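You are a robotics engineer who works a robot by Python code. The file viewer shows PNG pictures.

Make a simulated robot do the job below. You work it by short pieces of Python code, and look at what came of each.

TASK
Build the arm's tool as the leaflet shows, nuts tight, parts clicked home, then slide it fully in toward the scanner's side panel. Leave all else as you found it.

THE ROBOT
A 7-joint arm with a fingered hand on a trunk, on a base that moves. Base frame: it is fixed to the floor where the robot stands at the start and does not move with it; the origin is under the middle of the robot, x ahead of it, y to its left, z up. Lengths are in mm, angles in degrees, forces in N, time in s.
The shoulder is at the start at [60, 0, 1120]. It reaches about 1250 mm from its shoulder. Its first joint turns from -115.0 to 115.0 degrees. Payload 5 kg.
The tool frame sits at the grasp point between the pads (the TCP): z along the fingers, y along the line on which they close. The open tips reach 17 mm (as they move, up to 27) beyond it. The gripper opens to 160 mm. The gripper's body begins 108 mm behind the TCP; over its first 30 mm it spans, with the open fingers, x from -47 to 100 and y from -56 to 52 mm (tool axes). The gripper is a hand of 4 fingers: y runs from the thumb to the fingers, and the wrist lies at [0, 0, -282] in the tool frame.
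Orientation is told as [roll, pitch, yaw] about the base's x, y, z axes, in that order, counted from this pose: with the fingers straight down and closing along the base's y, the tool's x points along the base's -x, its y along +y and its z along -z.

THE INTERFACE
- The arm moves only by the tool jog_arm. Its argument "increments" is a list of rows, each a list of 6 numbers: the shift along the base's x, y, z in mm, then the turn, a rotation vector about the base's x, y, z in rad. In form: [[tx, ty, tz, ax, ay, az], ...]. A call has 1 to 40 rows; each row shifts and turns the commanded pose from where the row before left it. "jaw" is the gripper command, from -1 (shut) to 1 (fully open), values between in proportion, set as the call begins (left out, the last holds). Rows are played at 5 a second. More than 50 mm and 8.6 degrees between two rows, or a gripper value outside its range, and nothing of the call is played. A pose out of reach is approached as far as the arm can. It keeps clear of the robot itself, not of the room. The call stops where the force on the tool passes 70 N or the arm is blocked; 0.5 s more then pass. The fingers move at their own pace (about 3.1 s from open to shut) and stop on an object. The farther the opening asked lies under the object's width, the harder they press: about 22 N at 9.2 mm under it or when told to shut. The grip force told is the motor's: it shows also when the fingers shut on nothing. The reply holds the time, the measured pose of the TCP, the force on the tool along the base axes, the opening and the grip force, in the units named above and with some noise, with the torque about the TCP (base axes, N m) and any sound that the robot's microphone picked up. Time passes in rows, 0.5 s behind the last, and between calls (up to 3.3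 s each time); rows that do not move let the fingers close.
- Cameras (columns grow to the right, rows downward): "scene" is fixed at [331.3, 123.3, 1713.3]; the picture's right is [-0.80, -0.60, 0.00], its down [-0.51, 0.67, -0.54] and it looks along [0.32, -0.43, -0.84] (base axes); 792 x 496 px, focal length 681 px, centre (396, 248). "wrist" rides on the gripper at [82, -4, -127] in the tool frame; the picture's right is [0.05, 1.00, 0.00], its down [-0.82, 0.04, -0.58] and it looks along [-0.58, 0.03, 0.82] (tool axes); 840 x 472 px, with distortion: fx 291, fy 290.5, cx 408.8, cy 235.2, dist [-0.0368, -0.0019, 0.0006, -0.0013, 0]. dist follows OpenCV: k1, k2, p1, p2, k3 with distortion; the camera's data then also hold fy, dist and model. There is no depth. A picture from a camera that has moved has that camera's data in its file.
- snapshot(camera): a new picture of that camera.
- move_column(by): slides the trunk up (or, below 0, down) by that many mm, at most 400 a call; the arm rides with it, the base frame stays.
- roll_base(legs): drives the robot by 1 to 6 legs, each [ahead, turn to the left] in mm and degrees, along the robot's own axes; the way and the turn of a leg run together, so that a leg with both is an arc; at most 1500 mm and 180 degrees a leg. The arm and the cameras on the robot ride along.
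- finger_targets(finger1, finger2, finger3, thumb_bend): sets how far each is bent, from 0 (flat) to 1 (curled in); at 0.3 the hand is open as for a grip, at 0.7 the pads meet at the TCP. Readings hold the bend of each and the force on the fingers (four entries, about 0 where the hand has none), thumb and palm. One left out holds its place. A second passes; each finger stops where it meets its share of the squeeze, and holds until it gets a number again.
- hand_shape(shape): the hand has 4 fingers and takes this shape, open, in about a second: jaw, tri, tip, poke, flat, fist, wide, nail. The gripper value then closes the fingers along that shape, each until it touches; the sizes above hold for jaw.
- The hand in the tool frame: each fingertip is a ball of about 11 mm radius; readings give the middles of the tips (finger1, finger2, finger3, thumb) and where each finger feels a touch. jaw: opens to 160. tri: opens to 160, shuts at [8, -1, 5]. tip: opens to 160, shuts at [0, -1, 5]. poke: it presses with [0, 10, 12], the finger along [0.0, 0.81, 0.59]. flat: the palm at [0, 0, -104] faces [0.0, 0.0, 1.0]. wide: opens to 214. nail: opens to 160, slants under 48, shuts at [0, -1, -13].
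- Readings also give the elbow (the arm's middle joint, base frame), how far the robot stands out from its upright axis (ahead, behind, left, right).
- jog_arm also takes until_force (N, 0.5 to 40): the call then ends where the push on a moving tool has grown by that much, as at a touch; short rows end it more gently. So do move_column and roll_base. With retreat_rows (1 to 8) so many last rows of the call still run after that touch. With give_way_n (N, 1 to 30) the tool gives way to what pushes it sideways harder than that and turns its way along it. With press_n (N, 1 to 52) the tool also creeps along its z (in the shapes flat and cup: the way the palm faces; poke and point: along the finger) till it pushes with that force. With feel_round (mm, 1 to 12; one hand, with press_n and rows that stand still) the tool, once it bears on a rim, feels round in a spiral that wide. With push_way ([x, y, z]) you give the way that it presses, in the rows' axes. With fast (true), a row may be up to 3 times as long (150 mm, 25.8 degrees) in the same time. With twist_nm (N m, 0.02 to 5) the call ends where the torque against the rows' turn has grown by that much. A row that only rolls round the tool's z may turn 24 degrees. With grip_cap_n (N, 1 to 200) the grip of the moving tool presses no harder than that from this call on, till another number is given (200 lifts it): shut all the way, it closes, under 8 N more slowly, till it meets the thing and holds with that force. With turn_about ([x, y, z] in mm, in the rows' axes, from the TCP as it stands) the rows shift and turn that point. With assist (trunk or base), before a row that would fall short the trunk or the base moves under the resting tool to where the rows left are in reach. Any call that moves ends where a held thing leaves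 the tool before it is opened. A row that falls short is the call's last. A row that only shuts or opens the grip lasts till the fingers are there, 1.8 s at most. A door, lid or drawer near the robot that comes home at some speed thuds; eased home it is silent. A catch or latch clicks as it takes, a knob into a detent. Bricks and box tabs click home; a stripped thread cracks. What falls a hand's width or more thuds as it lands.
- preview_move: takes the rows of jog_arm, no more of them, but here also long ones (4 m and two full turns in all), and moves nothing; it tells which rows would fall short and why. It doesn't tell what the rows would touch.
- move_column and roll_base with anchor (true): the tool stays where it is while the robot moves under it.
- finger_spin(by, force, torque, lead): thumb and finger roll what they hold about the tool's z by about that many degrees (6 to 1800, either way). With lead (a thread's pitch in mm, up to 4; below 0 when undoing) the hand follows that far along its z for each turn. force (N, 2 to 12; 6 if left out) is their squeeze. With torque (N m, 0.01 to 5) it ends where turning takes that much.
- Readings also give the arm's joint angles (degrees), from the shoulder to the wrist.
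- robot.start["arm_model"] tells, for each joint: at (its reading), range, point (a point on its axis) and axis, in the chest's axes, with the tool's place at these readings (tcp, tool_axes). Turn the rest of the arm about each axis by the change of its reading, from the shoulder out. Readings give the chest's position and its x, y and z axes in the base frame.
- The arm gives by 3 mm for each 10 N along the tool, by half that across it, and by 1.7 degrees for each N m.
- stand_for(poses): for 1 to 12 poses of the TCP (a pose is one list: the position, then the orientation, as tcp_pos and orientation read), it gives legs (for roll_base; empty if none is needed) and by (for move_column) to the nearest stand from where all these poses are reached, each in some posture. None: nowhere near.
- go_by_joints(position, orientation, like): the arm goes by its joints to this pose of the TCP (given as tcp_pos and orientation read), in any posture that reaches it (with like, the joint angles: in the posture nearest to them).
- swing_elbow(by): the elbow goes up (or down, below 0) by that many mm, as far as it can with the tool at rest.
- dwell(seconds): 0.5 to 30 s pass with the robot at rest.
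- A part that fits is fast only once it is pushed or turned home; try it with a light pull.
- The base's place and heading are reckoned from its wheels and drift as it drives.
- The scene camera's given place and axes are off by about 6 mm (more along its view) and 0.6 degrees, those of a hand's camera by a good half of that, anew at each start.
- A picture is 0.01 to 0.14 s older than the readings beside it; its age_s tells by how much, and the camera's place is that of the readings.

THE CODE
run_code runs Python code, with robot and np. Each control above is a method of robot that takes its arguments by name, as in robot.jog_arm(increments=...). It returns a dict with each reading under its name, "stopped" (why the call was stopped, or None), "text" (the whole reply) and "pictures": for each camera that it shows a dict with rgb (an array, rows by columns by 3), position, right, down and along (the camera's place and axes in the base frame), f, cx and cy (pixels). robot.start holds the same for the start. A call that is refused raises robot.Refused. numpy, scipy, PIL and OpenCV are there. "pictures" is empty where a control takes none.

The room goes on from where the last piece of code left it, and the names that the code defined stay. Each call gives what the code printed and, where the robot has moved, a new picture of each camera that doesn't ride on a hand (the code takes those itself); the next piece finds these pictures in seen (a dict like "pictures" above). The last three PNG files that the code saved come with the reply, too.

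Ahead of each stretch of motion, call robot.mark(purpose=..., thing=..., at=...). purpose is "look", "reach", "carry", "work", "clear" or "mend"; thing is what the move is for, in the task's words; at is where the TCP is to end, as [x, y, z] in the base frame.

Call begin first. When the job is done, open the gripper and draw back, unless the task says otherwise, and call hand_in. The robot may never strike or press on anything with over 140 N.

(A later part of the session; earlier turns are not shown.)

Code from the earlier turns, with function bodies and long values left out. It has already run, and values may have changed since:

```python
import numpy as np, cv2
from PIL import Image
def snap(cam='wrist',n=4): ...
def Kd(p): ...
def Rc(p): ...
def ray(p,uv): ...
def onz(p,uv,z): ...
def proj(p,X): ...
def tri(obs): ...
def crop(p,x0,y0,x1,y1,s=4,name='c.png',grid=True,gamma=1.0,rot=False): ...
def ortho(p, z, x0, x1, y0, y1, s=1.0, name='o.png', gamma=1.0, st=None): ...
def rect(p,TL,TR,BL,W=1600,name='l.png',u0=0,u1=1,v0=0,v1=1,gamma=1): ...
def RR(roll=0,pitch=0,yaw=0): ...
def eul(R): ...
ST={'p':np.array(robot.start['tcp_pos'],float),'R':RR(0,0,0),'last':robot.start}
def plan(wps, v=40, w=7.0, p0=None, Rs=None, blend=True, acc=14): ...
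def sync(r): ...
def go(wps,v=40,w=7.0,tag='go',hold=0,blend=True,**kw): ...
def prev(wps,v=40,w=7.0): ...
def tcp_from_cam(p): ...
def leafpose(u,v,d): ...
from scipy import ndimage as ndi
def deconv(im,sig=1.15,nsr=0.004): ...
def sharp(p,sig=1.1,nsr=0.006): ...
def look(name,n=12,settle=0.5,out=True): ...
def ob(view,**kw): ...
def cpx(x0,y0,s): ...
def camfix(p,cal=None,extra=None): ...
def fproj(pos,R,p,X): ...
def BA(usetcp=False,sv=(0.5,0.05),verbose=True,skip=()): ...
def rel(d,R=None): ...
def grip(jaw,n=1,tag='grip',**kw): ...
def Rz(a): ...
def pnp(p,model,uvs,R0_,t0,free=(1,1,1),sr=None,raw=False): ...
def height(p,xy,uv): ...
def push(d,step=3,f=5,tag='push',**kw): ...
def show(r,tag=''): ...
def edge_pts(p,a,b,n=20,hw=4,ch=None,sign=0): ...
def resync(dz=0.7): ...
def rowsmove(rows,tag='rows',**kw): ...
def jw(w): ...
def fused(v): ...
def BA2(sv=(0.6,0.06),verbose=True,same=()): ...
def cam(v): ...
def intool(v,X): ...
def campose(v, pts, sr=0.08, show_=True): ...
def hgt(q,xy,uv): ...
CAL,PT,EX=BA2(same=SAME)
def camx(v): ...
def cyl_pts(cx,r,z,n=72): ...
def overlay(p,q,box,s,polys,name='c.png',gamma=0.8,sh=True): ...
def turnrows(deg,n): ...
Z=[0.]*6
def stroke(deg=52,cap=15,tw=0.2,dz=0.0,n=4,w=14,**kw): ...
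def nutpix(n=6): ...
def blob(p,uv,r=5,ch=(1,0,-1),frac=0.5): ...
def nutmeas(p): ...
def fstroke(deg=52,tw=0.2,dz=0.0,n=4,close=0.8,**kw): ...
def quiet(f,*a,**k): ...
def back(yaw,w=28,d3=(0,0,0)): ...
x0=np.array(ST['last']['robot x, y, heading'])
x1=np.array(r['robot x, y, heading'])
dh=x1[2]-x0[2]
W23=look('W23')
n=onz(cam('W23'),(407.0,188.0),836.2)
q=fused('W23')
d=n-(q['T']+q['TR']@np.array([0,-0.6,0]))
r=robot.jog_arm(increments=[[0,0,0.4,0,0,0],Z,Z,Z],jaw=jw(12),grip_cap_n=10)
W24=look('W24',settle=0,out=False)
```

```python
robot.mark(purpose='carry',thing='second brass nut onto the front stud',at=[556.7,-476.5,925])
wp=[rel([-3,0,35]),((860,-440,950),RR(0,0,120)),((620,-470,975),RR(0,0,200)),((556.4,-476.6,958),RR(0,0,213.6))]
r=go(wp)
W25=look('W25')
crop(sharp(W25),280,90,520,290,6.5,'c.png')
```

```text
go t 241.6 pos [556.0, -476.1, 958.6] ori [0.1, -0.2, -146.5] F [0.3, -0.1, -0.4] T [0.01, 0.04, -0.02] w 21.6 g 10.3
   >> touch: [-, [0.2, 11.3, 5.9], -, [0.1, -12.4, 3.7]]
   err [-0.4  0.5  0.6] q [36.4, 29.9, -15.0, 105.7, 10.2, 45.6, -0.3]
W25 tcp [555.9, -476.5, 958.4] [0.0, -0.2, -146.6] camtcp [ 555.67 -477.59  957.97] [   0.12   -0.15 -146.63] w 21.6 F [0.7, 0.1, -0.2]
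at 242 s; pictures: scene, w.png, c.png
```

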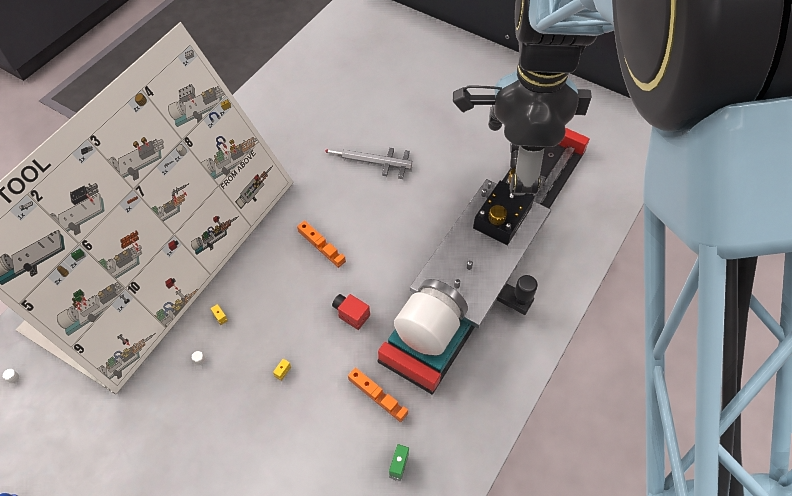

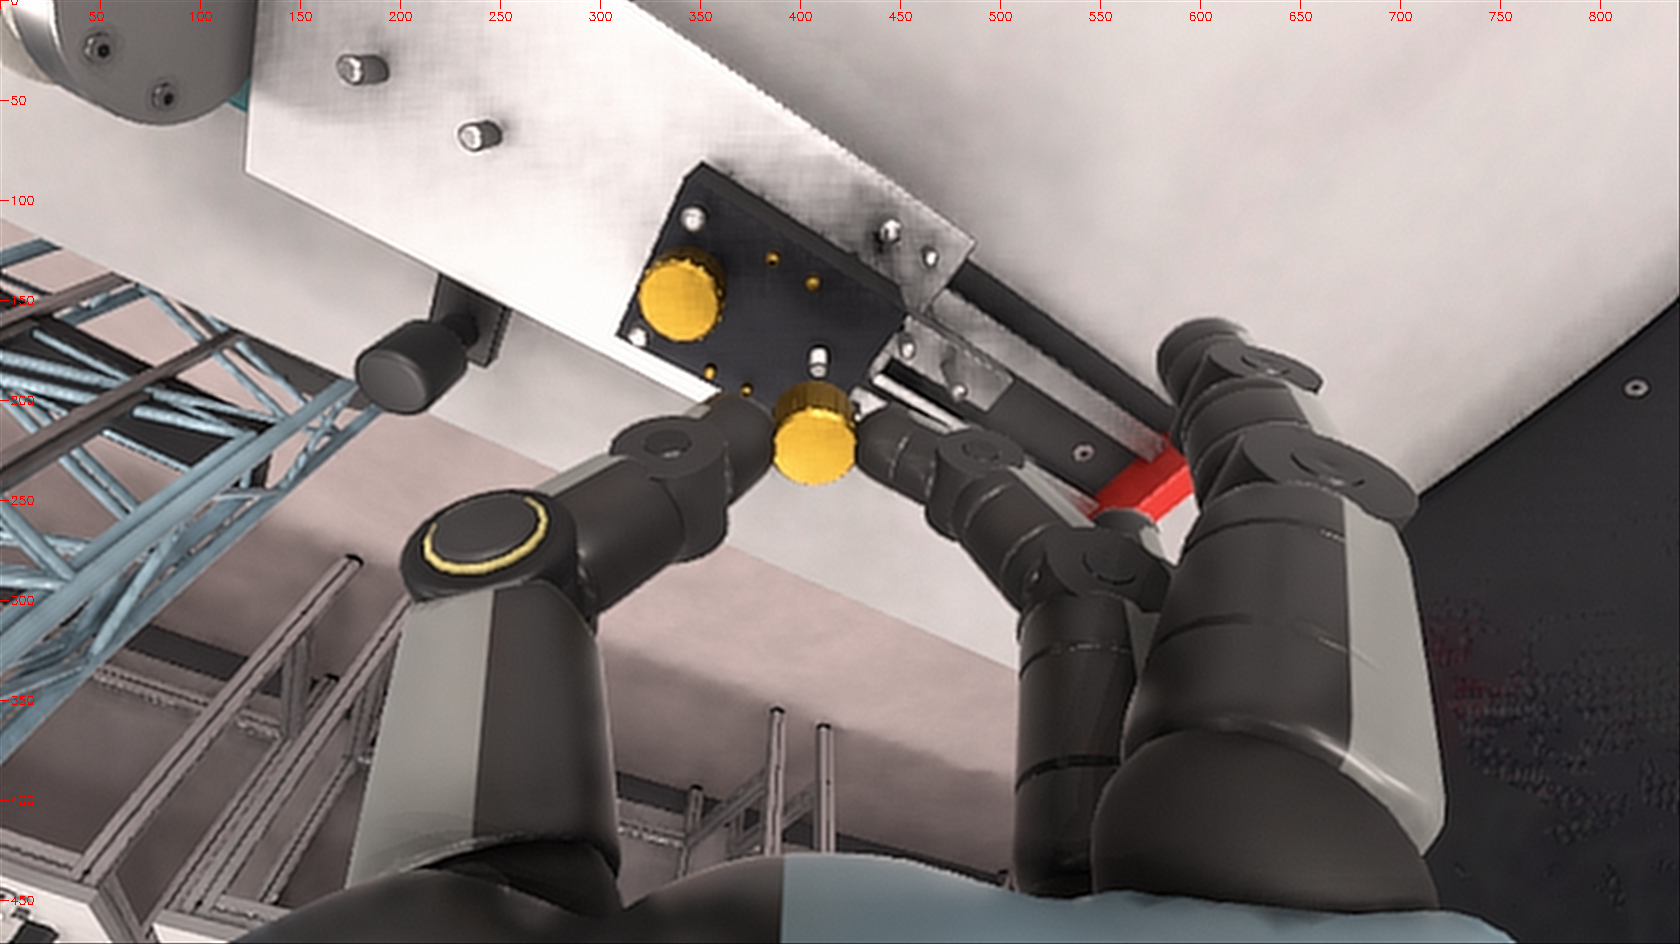

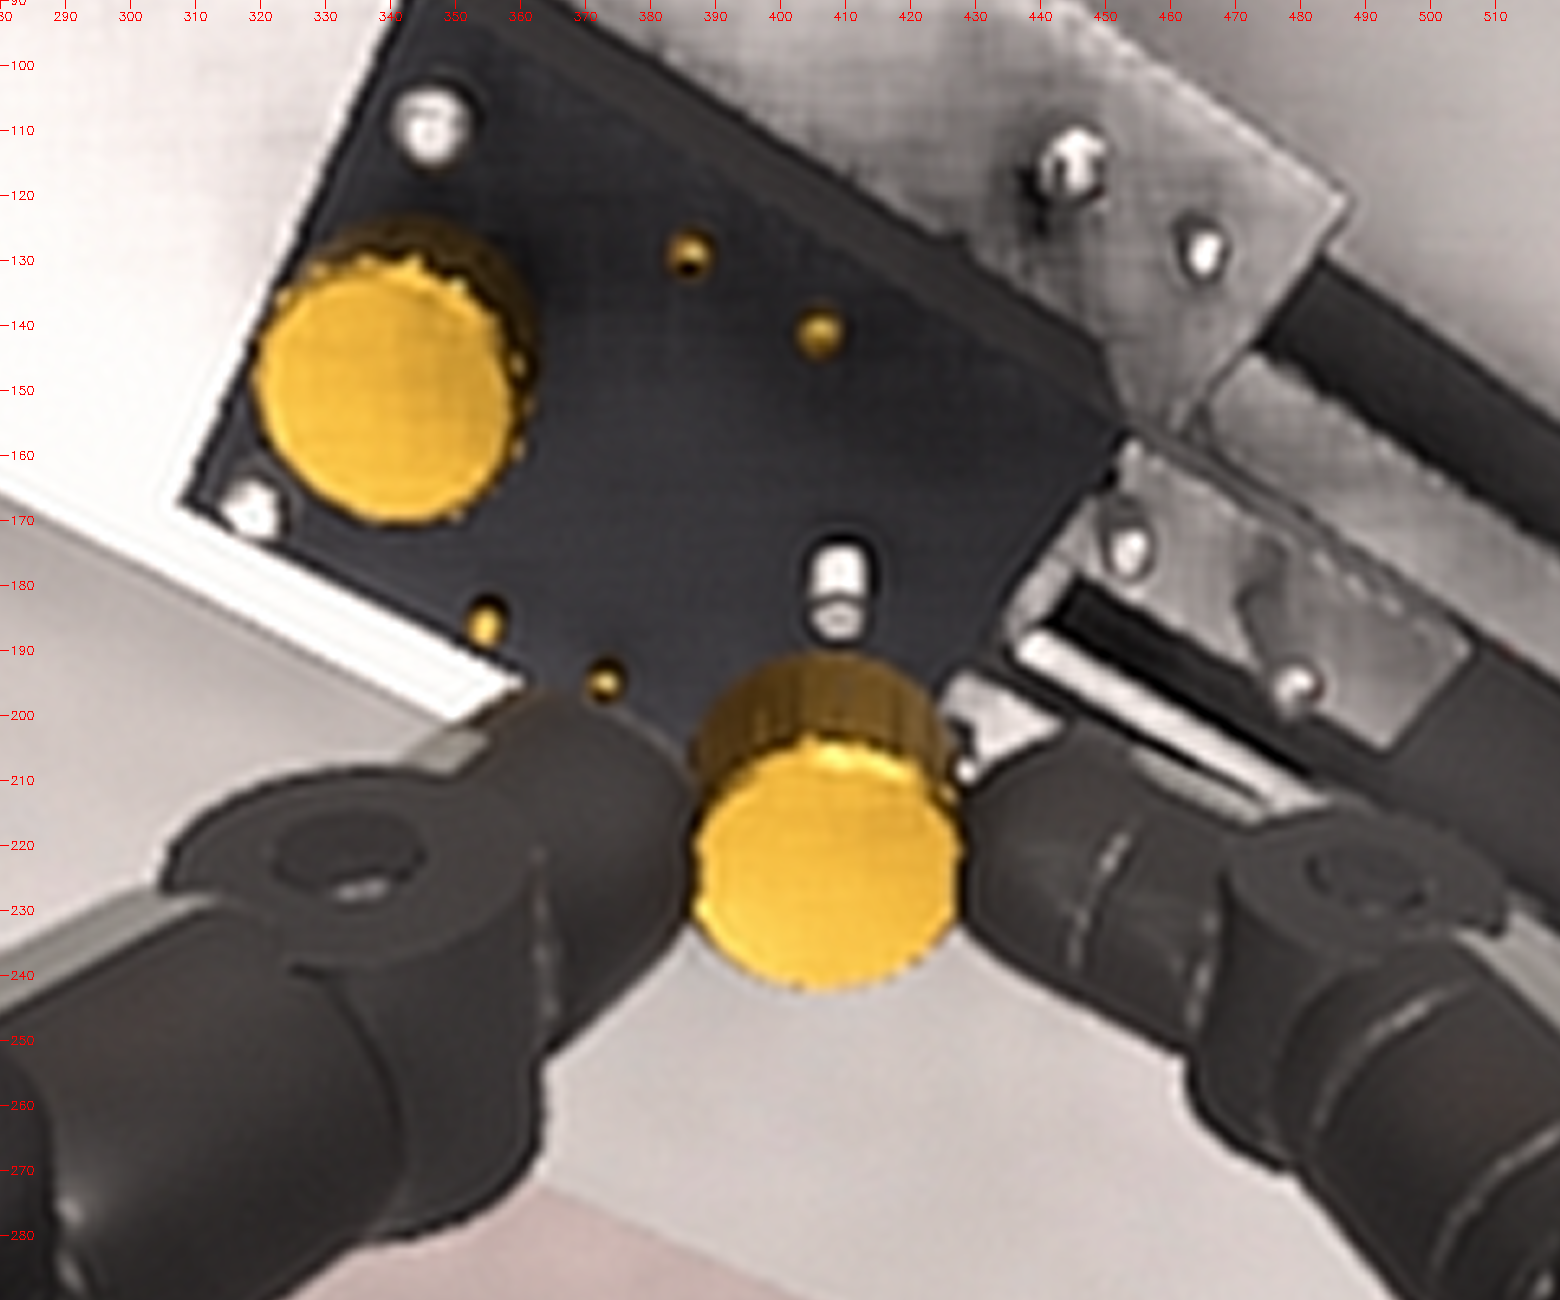

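```python
c=cpx(280,90,6.5)
q25=campose('W25',[(PT['AsR1'],c(690,254)),(PT['AsR2'],c(821,334)),(PT['ApR'],c(431,127)),(PT['pAt'],c(1076,166)),(PT['pBt'],c(1206,252)),(PT['AjR0'],c(1129,551)),(PT['AsL1'],c(485,625)),(PT['AsL2'],c(605,683)),(PT['ApL'],c(253,511)),(PT['Ast1'],c(838,617)),(PT['cFR'],c(1353,200)),(PT['cNL'],(122.8,85.6))])
nt=onz(q25,c(827,863),q25['T'][2]-3.2); st=onz(q25,c(838,617),PT['Ast1'][2]); print(nt,st,st-nt)
d=st-nt
r=go([rel([d[0],d[1],-26])],v=14)
r=push([0,0,-12],step=1.5,f=3)
W26=look('W26',settle=0,out=False)
crop(sharp(W26),280,90,520,290,6.5,'c.png')
```

```text
campose W25 [-0.5   0.72 -0.42 -0.04  0.01  0.09] T [ 555.35 -476.47  958.09] res [0.3 0.2 0.4 0.5 0.5 0.6 0.6 0.9 0.5 1.  0.1 0.6]
[ 555.06 -476.36  954.89] [ 556.03 -476.59  910.56] [  0.96  -0.22 -44.32]
go t 243.1 pos [556.5, -476.4, 931.6] ori [0.0, -0.3, -146.6] F [-0.6, 1.0, -0.9] T [-0.02, -0.03, 0.0] w 21.6 g 9.9
   >> touch: [-, [0.1, 10.6, 6.0], -, [-0.1, -12.5, 4.0]]
   err [-0.86  0.42 -0.4 ] q [36.7, 32.1, -14.5, 106.2, 10.9, 43.0, -0.6]
push t 244.9 pos [557.7, -476.5, 924.2] ori [0.1, -0.2, -146.6] F [-0.6, -0.6, -1.2] T [-0.02, -0.02, 0.0] w 21.3 g 10.0
   >> touch: [-, [-0.2, 10.7, 5.6], -, [-0.1, -11.7, 3.8]] | stopped in row 7: the force on the tool changed by as much as was asked; the commanded pose now lies on the row's line, as far along as the tool got
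W26 tcp [557.7, -476.5, 924.2] [0.1, -0.2, -146.6] camtcp [ 557.96 -476.89  923.6 ] [   0.14   -0.17 -146.51] w 21.3 F [-0.6, -0.6, -1.2]
at 245 s; pictures: scene, c.png
```

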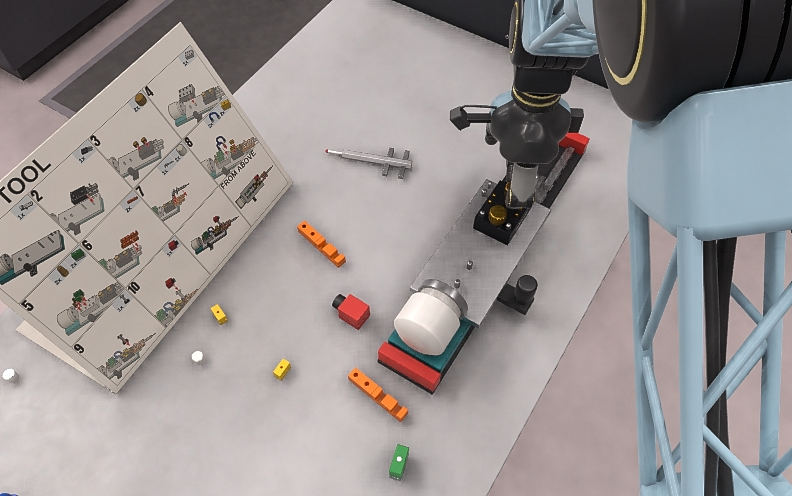

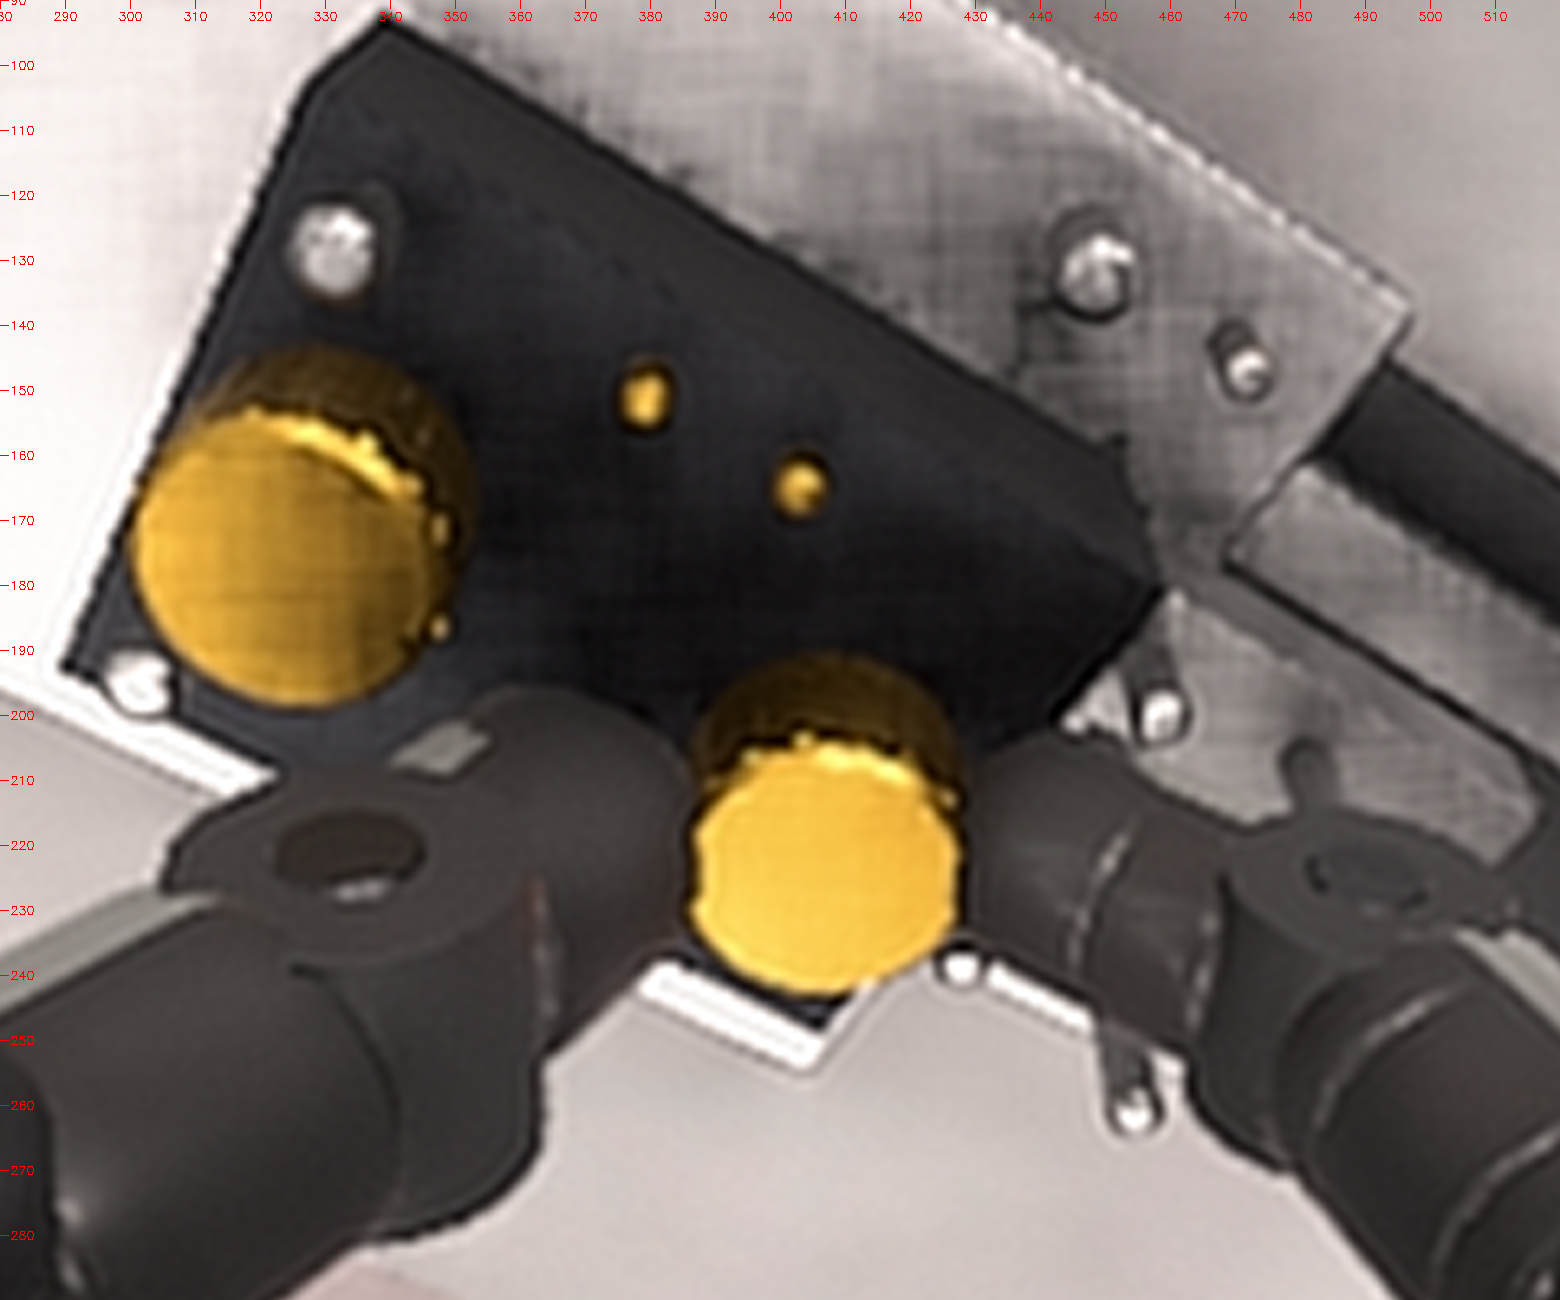

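```python
robot.mark(purpose='work',thing='screw the front nut tight',at=[556.7,-476.5,921])
def nutmeas2(p):
    d=deconv(p['rgb'][150:280,360:460]);y=(d[...,0]-d[...,2])[:,44:51].mean(1);g=np.gradient(ndi.zoom(y,10,order=3)); s=np.linspace(0,len(y)-1,len(g))+150;m=(s>228)&(s<248)
    far=s[m][np.argmin(g[m])]; a=blob(p,(403,164.5),6); b=blob(p,(379.3,151),6)
    x=(d[...,0]-d[...,2])[70:76].mean(0);x=np.clip((x-x.min())/(np.percentile(x,85)-x.min()),0,1);u=360+(np.arange(100)*(x>0.5)).sum()/(x>0.5).sum()
    return round(float(far),2),round(float(u),1),round(float(far-0.5*a[1]-0.5*b[1]),2)
def back2(yaw,w=27,d3=(0,0,0),lift=3):
    d=(yaw-eul(ST['R'])[2]+180)%360-180;d3=np.array(d3,float);a=float(np.radians(d/4))
    rows=[Z]+[list(map(float,d3/4+[0,0,h]))+[0.,0.,a] for h in(lift,0,0,-lift)]
    r=robot.jog_arm(increments=rows,jaw=jw(w)); show(r,'back')
    ST['R']=Rz(d)@ST['R']; ST['p']=ST['p']+d3
    return r
print(nutmeas2(W26))
r=robot.jog_arm(increments=[[0,0,-0.2,0,0,float(np.radians(-58/4))]]*4,twist_nm=0.15);show(r,'turn');ST['R']=Rz(-58)@ST['R'];ST['p'][2]-=0.8
for i in range(8):
    r=quiet(back2,-146.4,lift=0)
    p=snap('wrist',6); m=nutmeas2(p)
    r=quiet(stroke,58,w=13,cap=14,n=3,dz=-0.15,tw=0.15)
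    print(i,m,r['tcp_pos'],r['orientation'],r['force'],r['torque'],r['stopped'],r['finger forces'])
    if r['stopped']: break
crop(sharp(p),280,90,520,290,6.5,'c.png')
```

```text
(242.55, 407.5, 84.56)
turn t 246.0 pos [557.3, -476.5, 924.4] ori [0.1, 0.0, 155.5] F [-0.6, -0.2, -2.6] T [-0.02, 0.03, -0.01] w 21.3 g 9.9
   >> touch: [-, [0.3, 12.0, 6.1], -, [-0.1, -12.0, 3.5]]
0 (242.95, 408.0, 84.35) [557.4, -476.3, 923.2] [-0.1, 0.0, 155.2] [-1.6, 0.3, -0.3] [-0.01, 0.0, 0.01] None [0.0, 12.0, 0.1, 0.1, 11.7, 0.1]
1 (243.94, 407.5, 84.12) [557.7, -476.3, 923.3] [0.0, 0.0, 155.2] [2.9, -1.1, 0.0] [-0.03, -0.01, 0.0] None [0.0, 11.4, 0.0, 0.0, 11.3, 0.0]
2 (242.85, 408.5, 83.6) [556.2, -476.5, 925.2] [0.0, 0.0, 155.2] [2.0, -1.8, 0.6] [-0.03, -0.04, 0.02] None [0.0, 12.4, 0.0, 0.1, 11.6, 0.1]
3 (242.26, 407.5, 83.92) [556.0, -476.1, 925.2] [0.0, 0.1, 155.1] [0.4, -3.0, 0.1] [-0.01, 0.0, 0.03] None [0.0, 13.5, 0.0, 0.0, 10.8, 0.0]
4 (241.36, 407.0, 83.22) [557.2, -476.0, 924.9] [-0.1, -0.2, 155.4] [-2.2, -0.2, 0.6] [-0.02, 0.0, 0.01] None [0.0, 12.9, 0.0, 0.0, 11.7, 0.1]
5 (241.36, 407.0, 84.22) [555.6, -475.9, 923.0] [0.0, -0.1, 155.2] [-1.0, 1.2, -0.1] [0.0, 0.04, 0.0] None [0.0, 12.1, 0.0, 0.0, 11.1, 0.1]
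6 (242.26, 407.0, 84.09) [555.8, -475.6, 923.6] [-0.2, -0.1, 155.8] [-2.0, -0.7, -2.0] [-0.06, 0.02, 0.03] None [0.0, 12.6, 0.1, 0.0, 11.1, 0.0]
7 (240.97, 407.0, 83.37) [557.4, -476.5, 924.6] [-0.1, 0.1, 155.5] [1.3, -1.9, -0.7] [-0.02, 0.02, -0.01] None [0.1, 12.4, 0.0, 0.1, 11.3, 0.0]
at 279 s; pictures: scene, c.png
```

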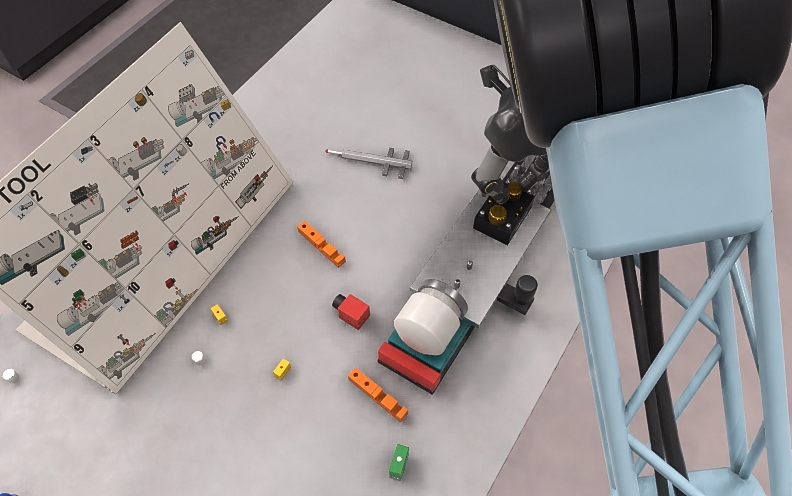

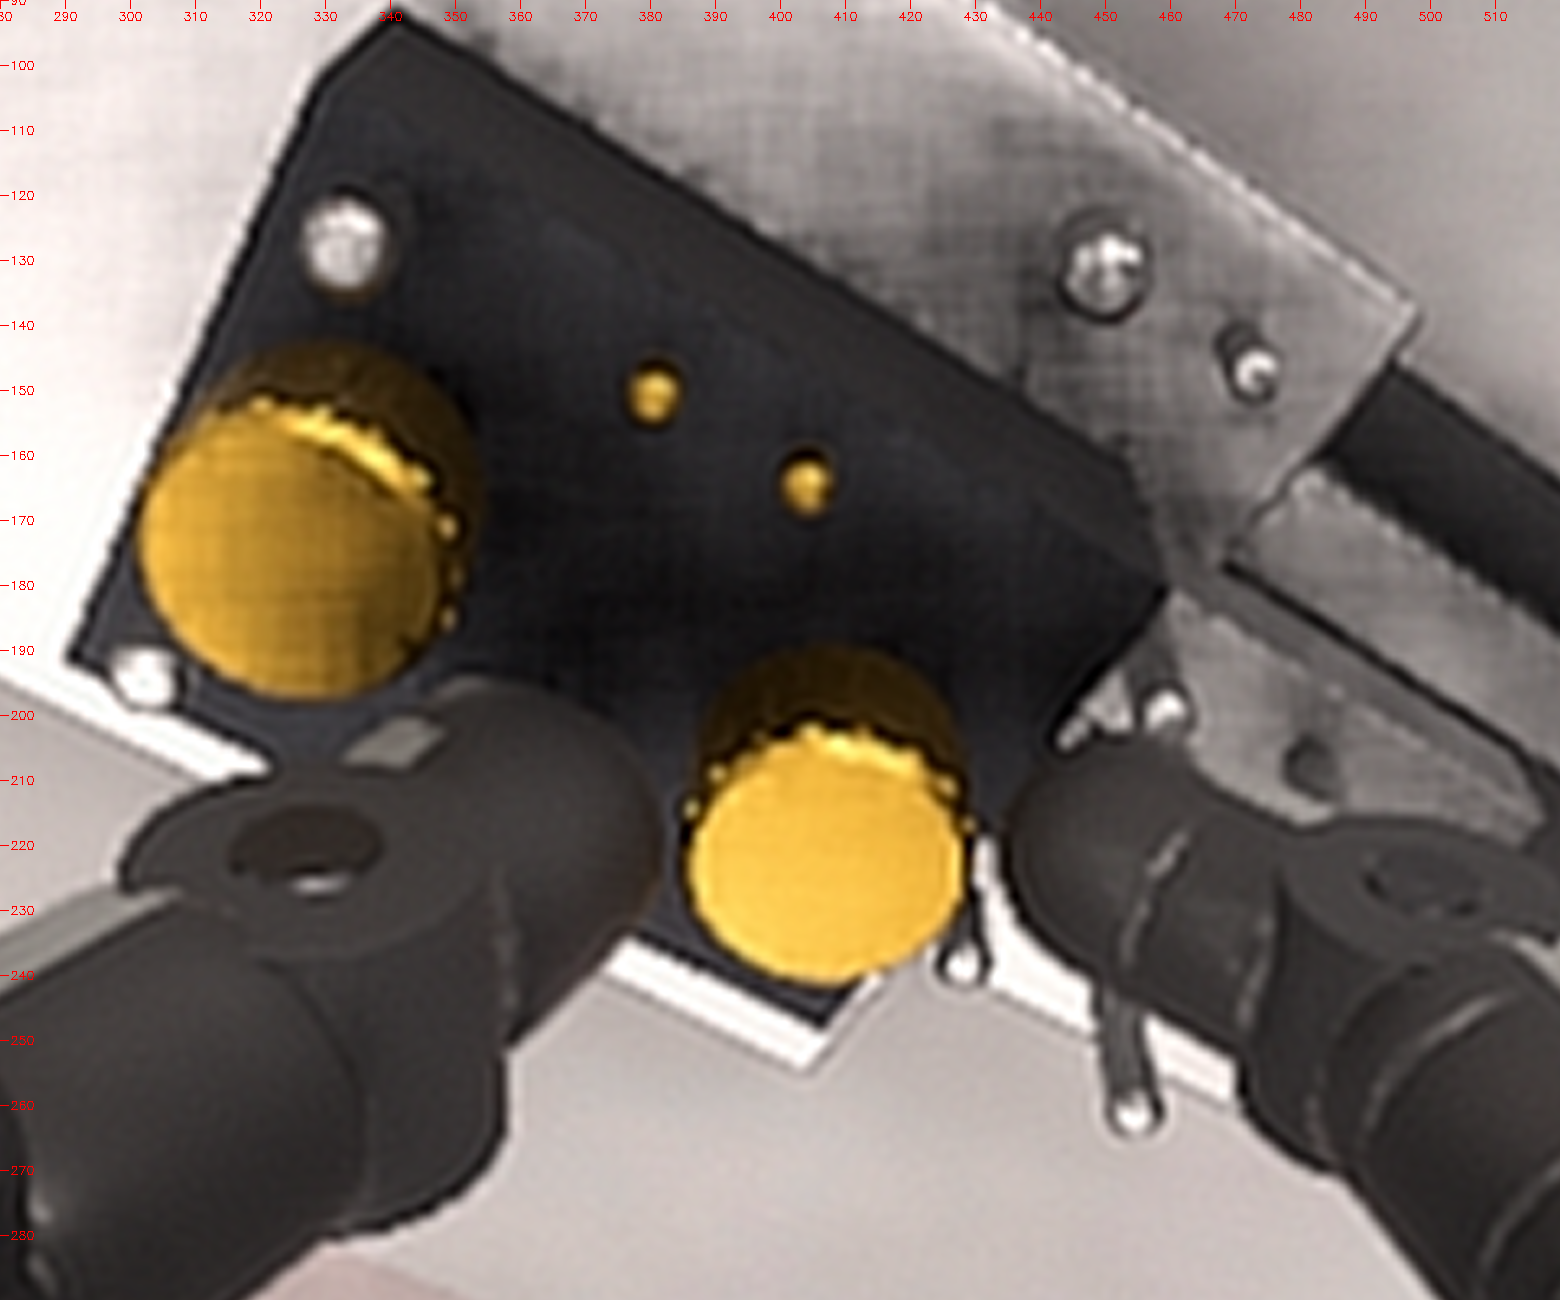

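```python
def shift(a,b,box):
    x0,y0,x1,y1=box
    A=np.float32(a['rgb'][y0:y1,x0:x1].mean(2));B=np.float32(b['rgb'][y0-5:y1+5,x0-5:x1+5].mean(2))
    M=np.float32([[1,0,5],[0,1,5]])
    cc,M=cv2.findTransformECC(A,B,M,cv2.MOTION_TRANSLATION,(3,100,1e-6),None,1)
    return M[:,2]-5
REF=p
def nutrel(p):
    try:
        n=shift(REF,p,(392,228,416,243)); b=shift(REF,p,(392,246,414,258)); 
        return np.round(n,2),round(float(n[1]-b[1]),2)
    except Exception as e: return None
for i in range(7):
    r=quiet(back2,-146.4,27,(0,0,-1.0) if i in(0,4) else (0,0,0),0 if i<4 else 3)
    p=snap('wrist',6); m=nutmeas2(p)
    r=quiet(stroke,58,w=13,cap=14,n=3,tw=0.15)
    print(i,m,nutrel(p),r['tcp_pos'],r['force'],r['torque'],r['stopped'],r['finger forces'])
    if r['stopped']: break
crop(sharp(p),280,90,520,290,6.5,'c.png')
```

```text
0 (239.18, 407.5, 83.22) (array([ 0.29, -1.58], dtype=float32), -0.49) [556.4, -476.3, 924.0] [-1.2, 0.7, -0.4] [0.01, 0.01, 0.01] None [0.0, 12.4, 0.1, 0.0, 12.2, 0.1]
1 (239.97, 407.5, 83.4) (array([ 0.44, -0.85], dtype=float32), -0.4) [556.7, -476.8, 923.9] [-2.4, 0.8, 0.4] [0.01, 0.03, 0.01] None [0.0, 11.4, 0.0, 0.0, 11.4, 0.0]
2 (241.16, 407.0, 83.74) (array([-0.15,  0.46], dtype=float32), -0.47) [555.9, -476.5, 922.4] [-1.9, -0.9, 0.4] [-0.02, 0.03, 0.03] None [0.1, 12.8, 0.0, 0.0, 11.8, 0.1]
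3 (239.97, 407.0, 82.94) (array([-0.21, -0.73], dtype=float32), -0.63) [555.9, -476.7, 923.0] [-1.7, -0.6, 0.3] [-0.03, 0.02, 0.02] None [0.0, 13.5, 0.0, 0.0, 12.0, 0.0]
Traceback (most recent call last):
  File "code69", line 15, in <module>
    r=quiet(back2,-146.4,27,(0,0,-1.0) if i in(0,4) else (0,0,0),0 if i<4 else 3)
  File "code53", line 6, in quiet
    with contextlib.redirect_stdout(b): r=f(*a,**k)
                                          ~^^^^^^^^
  File "code68", line 11, in back2
    r=robot.jog_arm(increments=rows,jaw=jw(w)); show(r,'back')
Refused: row 2 steps farther than a row can; nothing moved
at 294 s; pictures: scene
```

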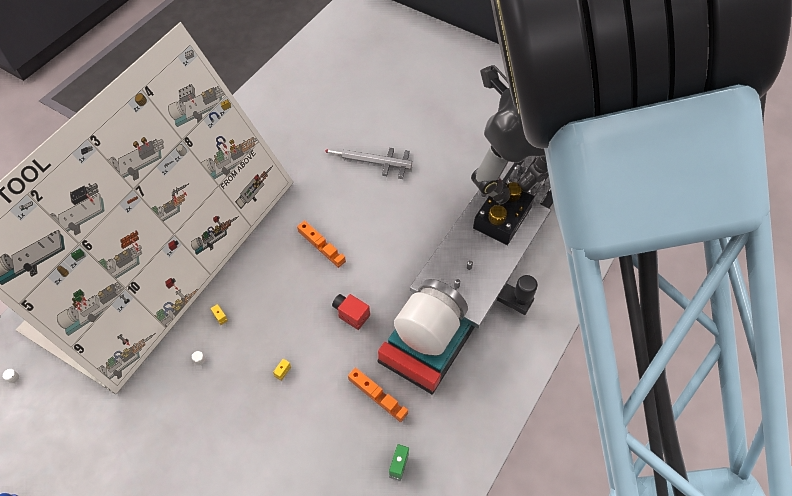

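```python
for i in range(14):
    r=quiet(back2,-146.4,27,(0,0,-1.0) if i in(0,4) else (0,0,0),0)
    p=snap('wrist',6); m=nutmeas2(p)
    r=quiet(stroke,58,w=12,cap=16,n=3,tw=0.12)
    print(i,m,nutrel(p),r['tcp_pos'],r['force'],r['torque'],r['stopped'],r['finger forces'])
    if r['stopped'] or r['torque'][2]>0.1: break
crop(sharp(p),280,90,520,290,6.5,'c.png')
```

```text
0 (241.96, 407.5, 83.07) (array([0.35, 1.45], dtype=float32), -0.42) [555.8, -476.5, 922.1] [-1.2, 0.9, -0.2] [-0.01, 0.03, 0.02] None [0.0, 13.1, 0.1, 0.0, 13.3, 0.0]
1 (242.26, 407.0, 83.49) (array([-0.2 ,  1.58], dtype=float32), -0.66) [556.9, -477.9, 922.0] [0.1, -0.5, 0.4] [-0.02, -0.02, 0.03] None [0.0, 14.2, 0.1, 0.0, 13.9, 0.0]
2 (242.55, 408.0, 83.52) (array([0.82, 1.9 ], dtype=float32), -0.67) [555.9, -475.7, 921.0] [-0.1, 1.1, 0.3] [-0.05, 0.03, 0.0] None [0.1, 13.7, 0.1, 0.0, 14.2, 0.0]
3 (241.36, 405.5, 82.36) (array([-1.68,  0.78], dtype=float32), -0.93) [556.5, -476.7, 922.3] [-0.2, 0.4, -0.2] [-0.05, 0.01, 0.05] None [0.0, 14.4, 0.1, 0.0, 15.0, 0.0]
4 (240.97, 409.0, 82.39) (array([2.13, 0.45], dtype=float32), -1.03) [556.6, -476.5, 923.9] [-1.8, 0.8, -0.4] [-0.08, 0.04, 0.03] None [0.0, 14.3, 0.1, 0.0, 14.2, 0.0]
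5 (241.26, 406.5, 82.55) (array([-0.22,  0.76], dtype=float32), -1.14) [556.5, -476.1, 922.3] [-0.9, 1.4, 0.5] [-0.03, 0.02, 0.02] None [0.0, 14.3, 0.0, 0.1, 14.1, 0.0]
6 (239.97, 407.0, 82.62) (array([ 0.7 , -0.51], dtype=float32), -1.38) [556.8, -476.0, 923.0] [-3.1, 2.5, 0.0] [-0.01, 0.02, 0.0] None [0.1, 14.0, 0.0, 0.1, 14.5, 0.0]
7 (240.67, 407.0, 82.11) (array([0.43, 0.31], dtype=float32), -1.37) [556.2, -476.5, 922.2] [-0.9, 0.3, -0.3] [-0.04, 0.02, 0.03] None [0.0, 13.6, 0.0, 0.0, 13.3, 0.0]
8 (240.67, 409.0, 81.83) (array([2.46, 0.32], dtype=float32), -1.54) [556.8, -476.8, 921.7] [-0.3, -0.2, -0.1] [-0.03, -0.02, 0.01] None [0.0, 14.1, 0.0, 0.1, 14.9, 0.0]
9 (240.17, 409.0, 81.79) (array([ 2.79, -0.46], dtype=float32), -1.95) [556.1, -475.3, 922.9] [-0.1, 0.9, -0.1] [0.0, 0.02, 0.04] None [0.0, 13.5, 0.0, 0.0, 14.5, 0.0]
10 (240.07, 408.0, 81.7) (array([ 1.4 , -0.38], dtype=float32), -1.91) [555.6, -477.2, 923.8] [0.0, 1.3, -0.6] [0.0, -0.01, 0.01] None [0.1, 13.8, 0.0, 0.0, 14.4, 0.0]
11 (239.97, 407.0, 81.81) (array([ 1.  , -0.32], dtype=float32), -2.0) [557.4, -475.1, 922.0] [1.1, 0.6, -0.3] [0.0, 0.05, 0.02] None [0.0, 13.5, 0.0, 0.0, 15.3, 0.0]
12 (238.88, 407.0, 82.01) (array([ 0.87, -1.4 ], dtype=float32), -2.71) [555.3, -476.0, 920.4] [-2.9, 1.1, 0.4] [-0.04, 0.05, 0.06] None [0.0, 14.3, 0.1, 0.1, 14.9, 0.0]
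13 (240.17, 406.5, 81.65) (array([ 0.46, -0.14], dtype=float32), -2.3) [555.7, -476.3, 920.3] [0.3, 1.5, 0.2] [-0.02, -0.02, 0.03] None [0.1, 13.2, 0.1, 0.0, 14.6, 0.0]
at 350 s; pictures: scene, c.png
```

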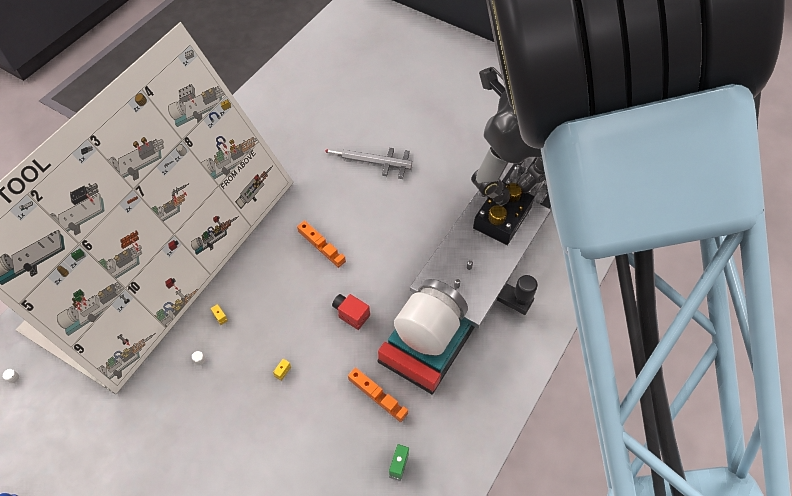

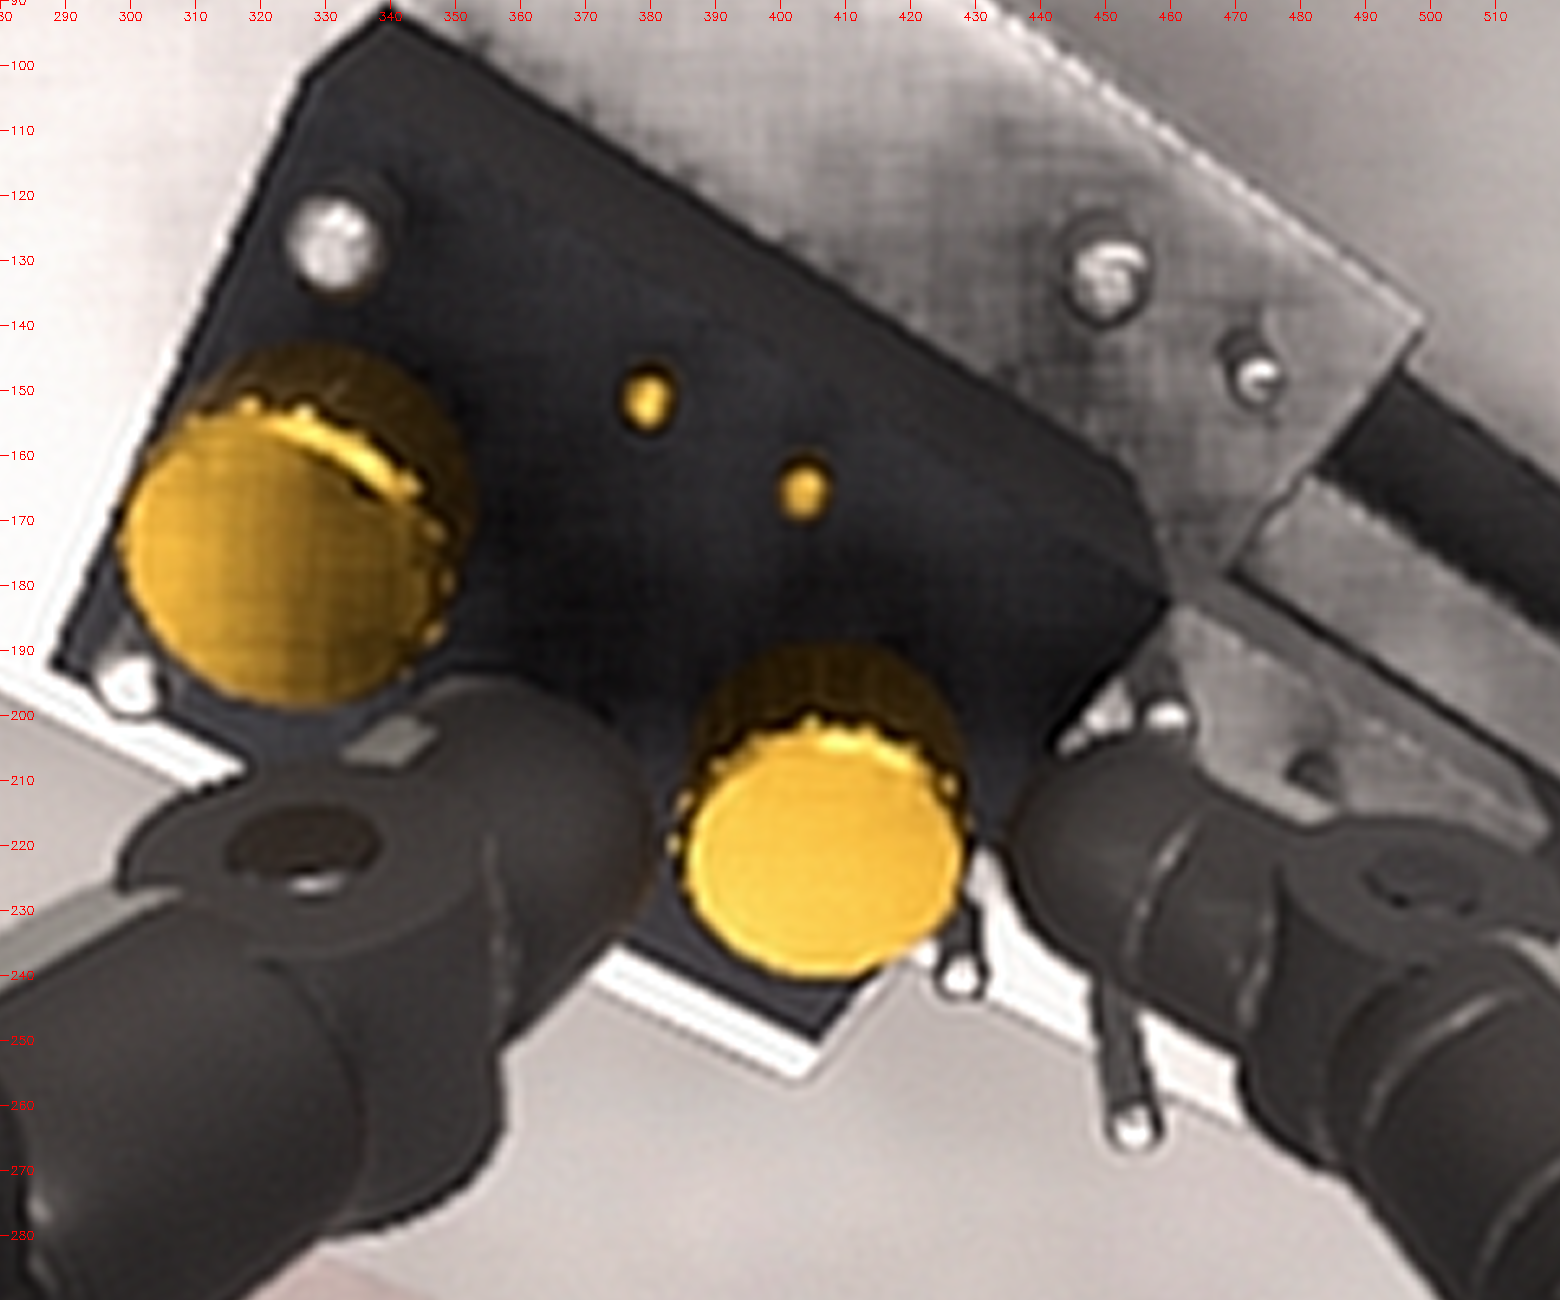

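```python
for i in range(8):
    r=quiet(back2,-146.4,27,(0,0.15,-0.6) if i in(0,) else (0,0,0),0)
    p=snap('wrist',6); m=nutmeas2(p)
    r=quiet(stroke,58,w=11,cap=22,n=4,tw=0.14)
    print(i,m,nutrel(p),r['tcp_pos'],r['orientation'],r['force'],r['torque'],r['stopped'],r['finger forces'],r.get('touch'))
    if r['stopped'] or r['torque'][2]>0.1: break
Pa=snap('wrist',8)
crop(sharp(Pa),280,90,520,290,6.5,'c.png')
```

```text
0 (240.27, 407.5, 81.4) (array([1.33, 0.05], dtype=float32), -2.47) [555.8, -476.3, 920.3] [-0.1, -0.1, 156.3] [-2.1, 1.1, -0.1] [-0.03, 0.0, 0.18] stopped in row 5: the torque grew by the amount asked; the commanded pose is now the measured one [0.0, 18.5, 0.1, 0.1, 18.6, 0.0] [None, [-0.4, 12.3, 5.5], None, [0.9, -11.9, 4.4]]
at 355 s; pictures: scene, c.png
```

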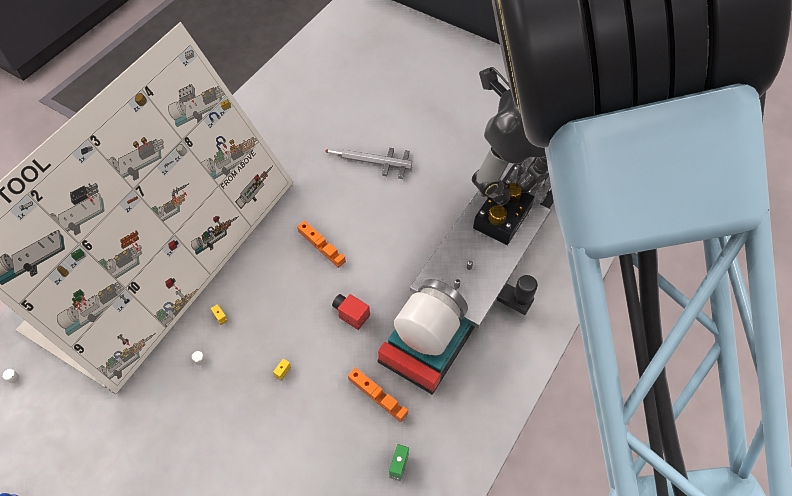

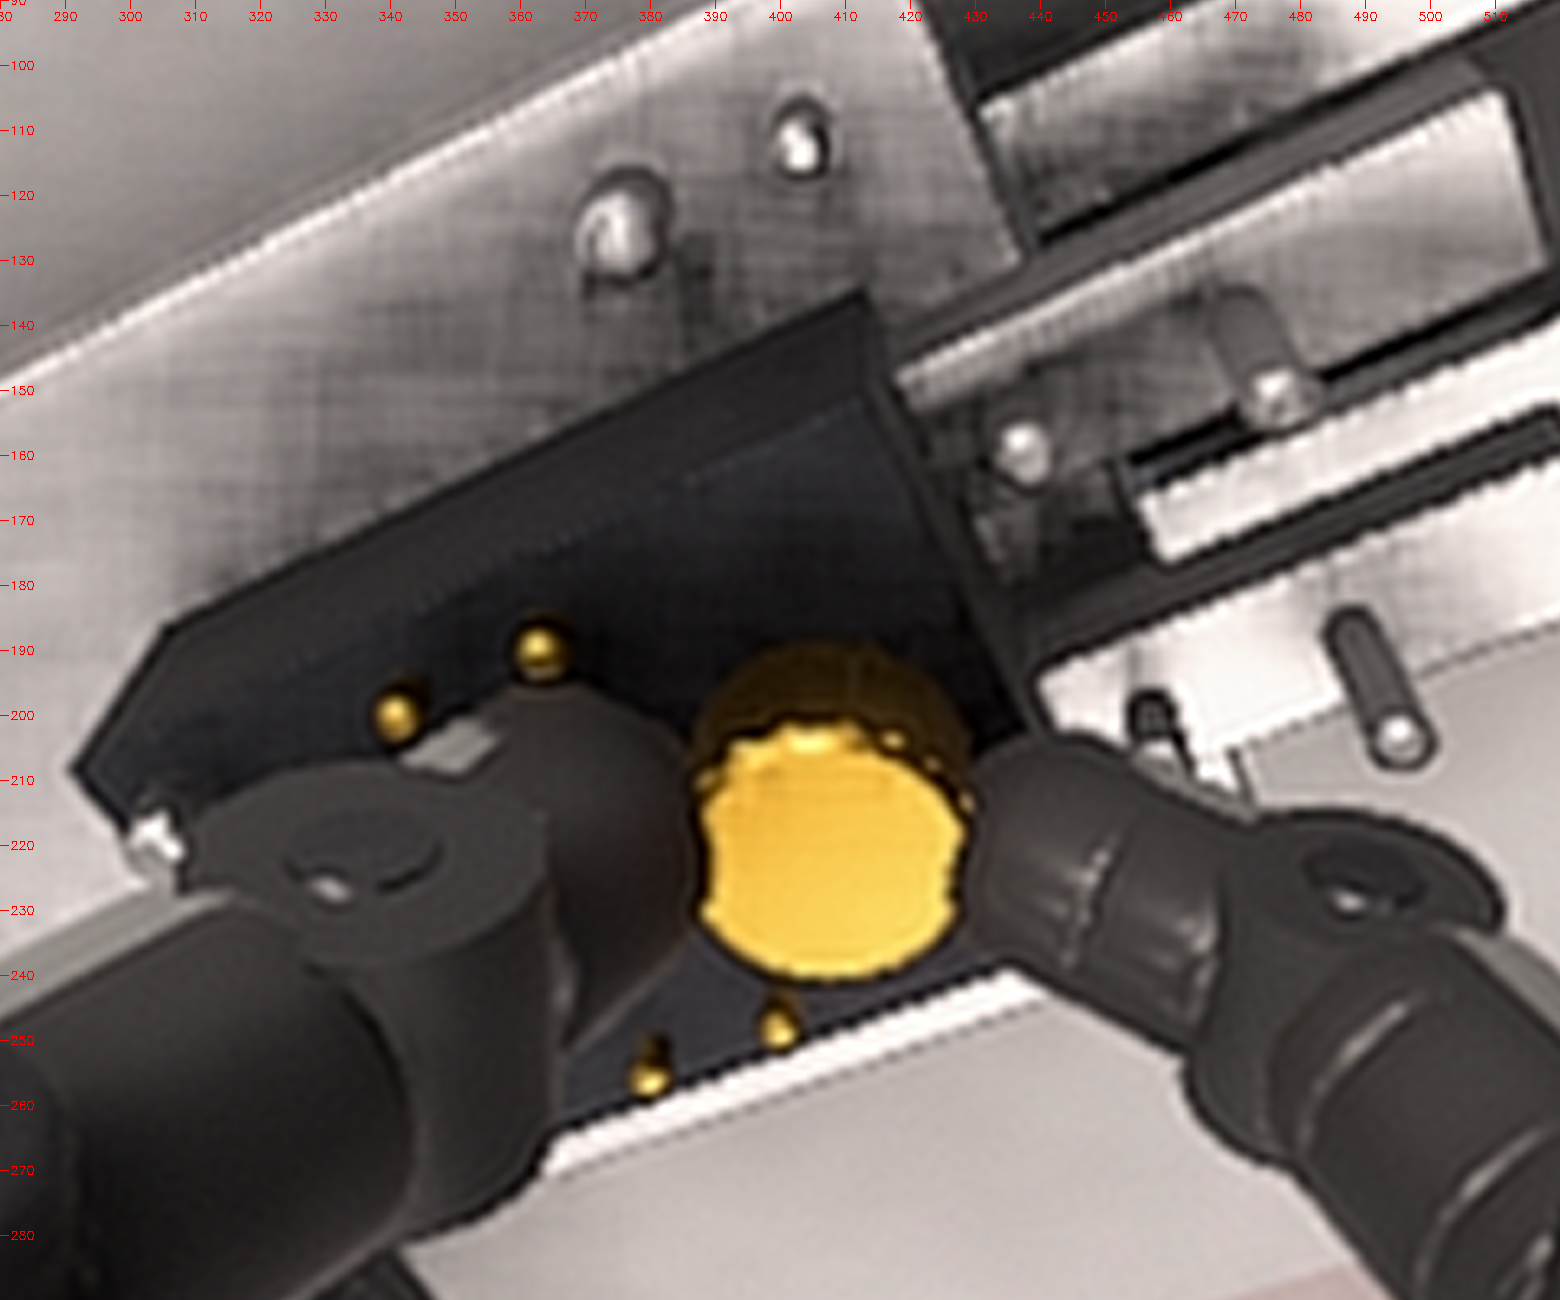

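```python
ST['p']=np.array([556.3,-476.4,920.8])
r=back2(-156,27,(0,0,0),0)
p=snap('wrist',6);print(nutmeas2(p)[:2])
r=robot.jog_arm(increments=[Z]+turnrows(-22,3),jaw=jw(9),grip_cap_n=200);show(r,'t1');ST['R']=Rz(-22)@ST['R']
Pa=snap('wrist',8)
r=robot.jog_arm(increments=turnrows(-11.25,2));show(r,'t2');ST['R']=Rz(-11.25)@ST['R'];print(r['finger forces'])
Pb=snap('wrist',8)
o=[crop(sharp(x),375,180,440,248,8,None,gamma=0.8) for x in(p,Pa,Pb)]
Image.fromarray(np.hstack(o)).save('c.png')
```

```text
back t 357.0 pos [554.8, -475.7, 921.2] ori [0.0, 0.1, -156.0] F [-0.6, -2.2, 0.7] T [0.0, -0.01, 0.0] w 27.6 g 0.0
   >> touch: [-, -, -, [8.6, -36.4, 2.2]]
(240.07, 407.5)
t1 t 358.9 pos [553.3, -474.9, 921.2] ori [0.1, 0.0, -177.7] F [-6.8, 0.5, 0.2] T [-0.04, 0.0, 0.26] w 19.9 g 22.3
   >> touch: [-, [1.2, 11.8, 6.4], -, [2.0, -11.4, 2.7]]
t2 t 359.9 pos [551.6, -476.2, 920.3] ori [-0.2, -0.1, 170.9] F [-10.4, 1.8, 0.6] T [-0.06, 0.04, 0.18] w 19.4 g 21.7
   >> touch: [-, [0.7, 11.4, 5.1], -, [2.2, -12.3, 3.7]]
[0.0, 18.1, 0.0, 0.0, 21.7, 0.1]
at 360 s; pictures: scene, c.png
```

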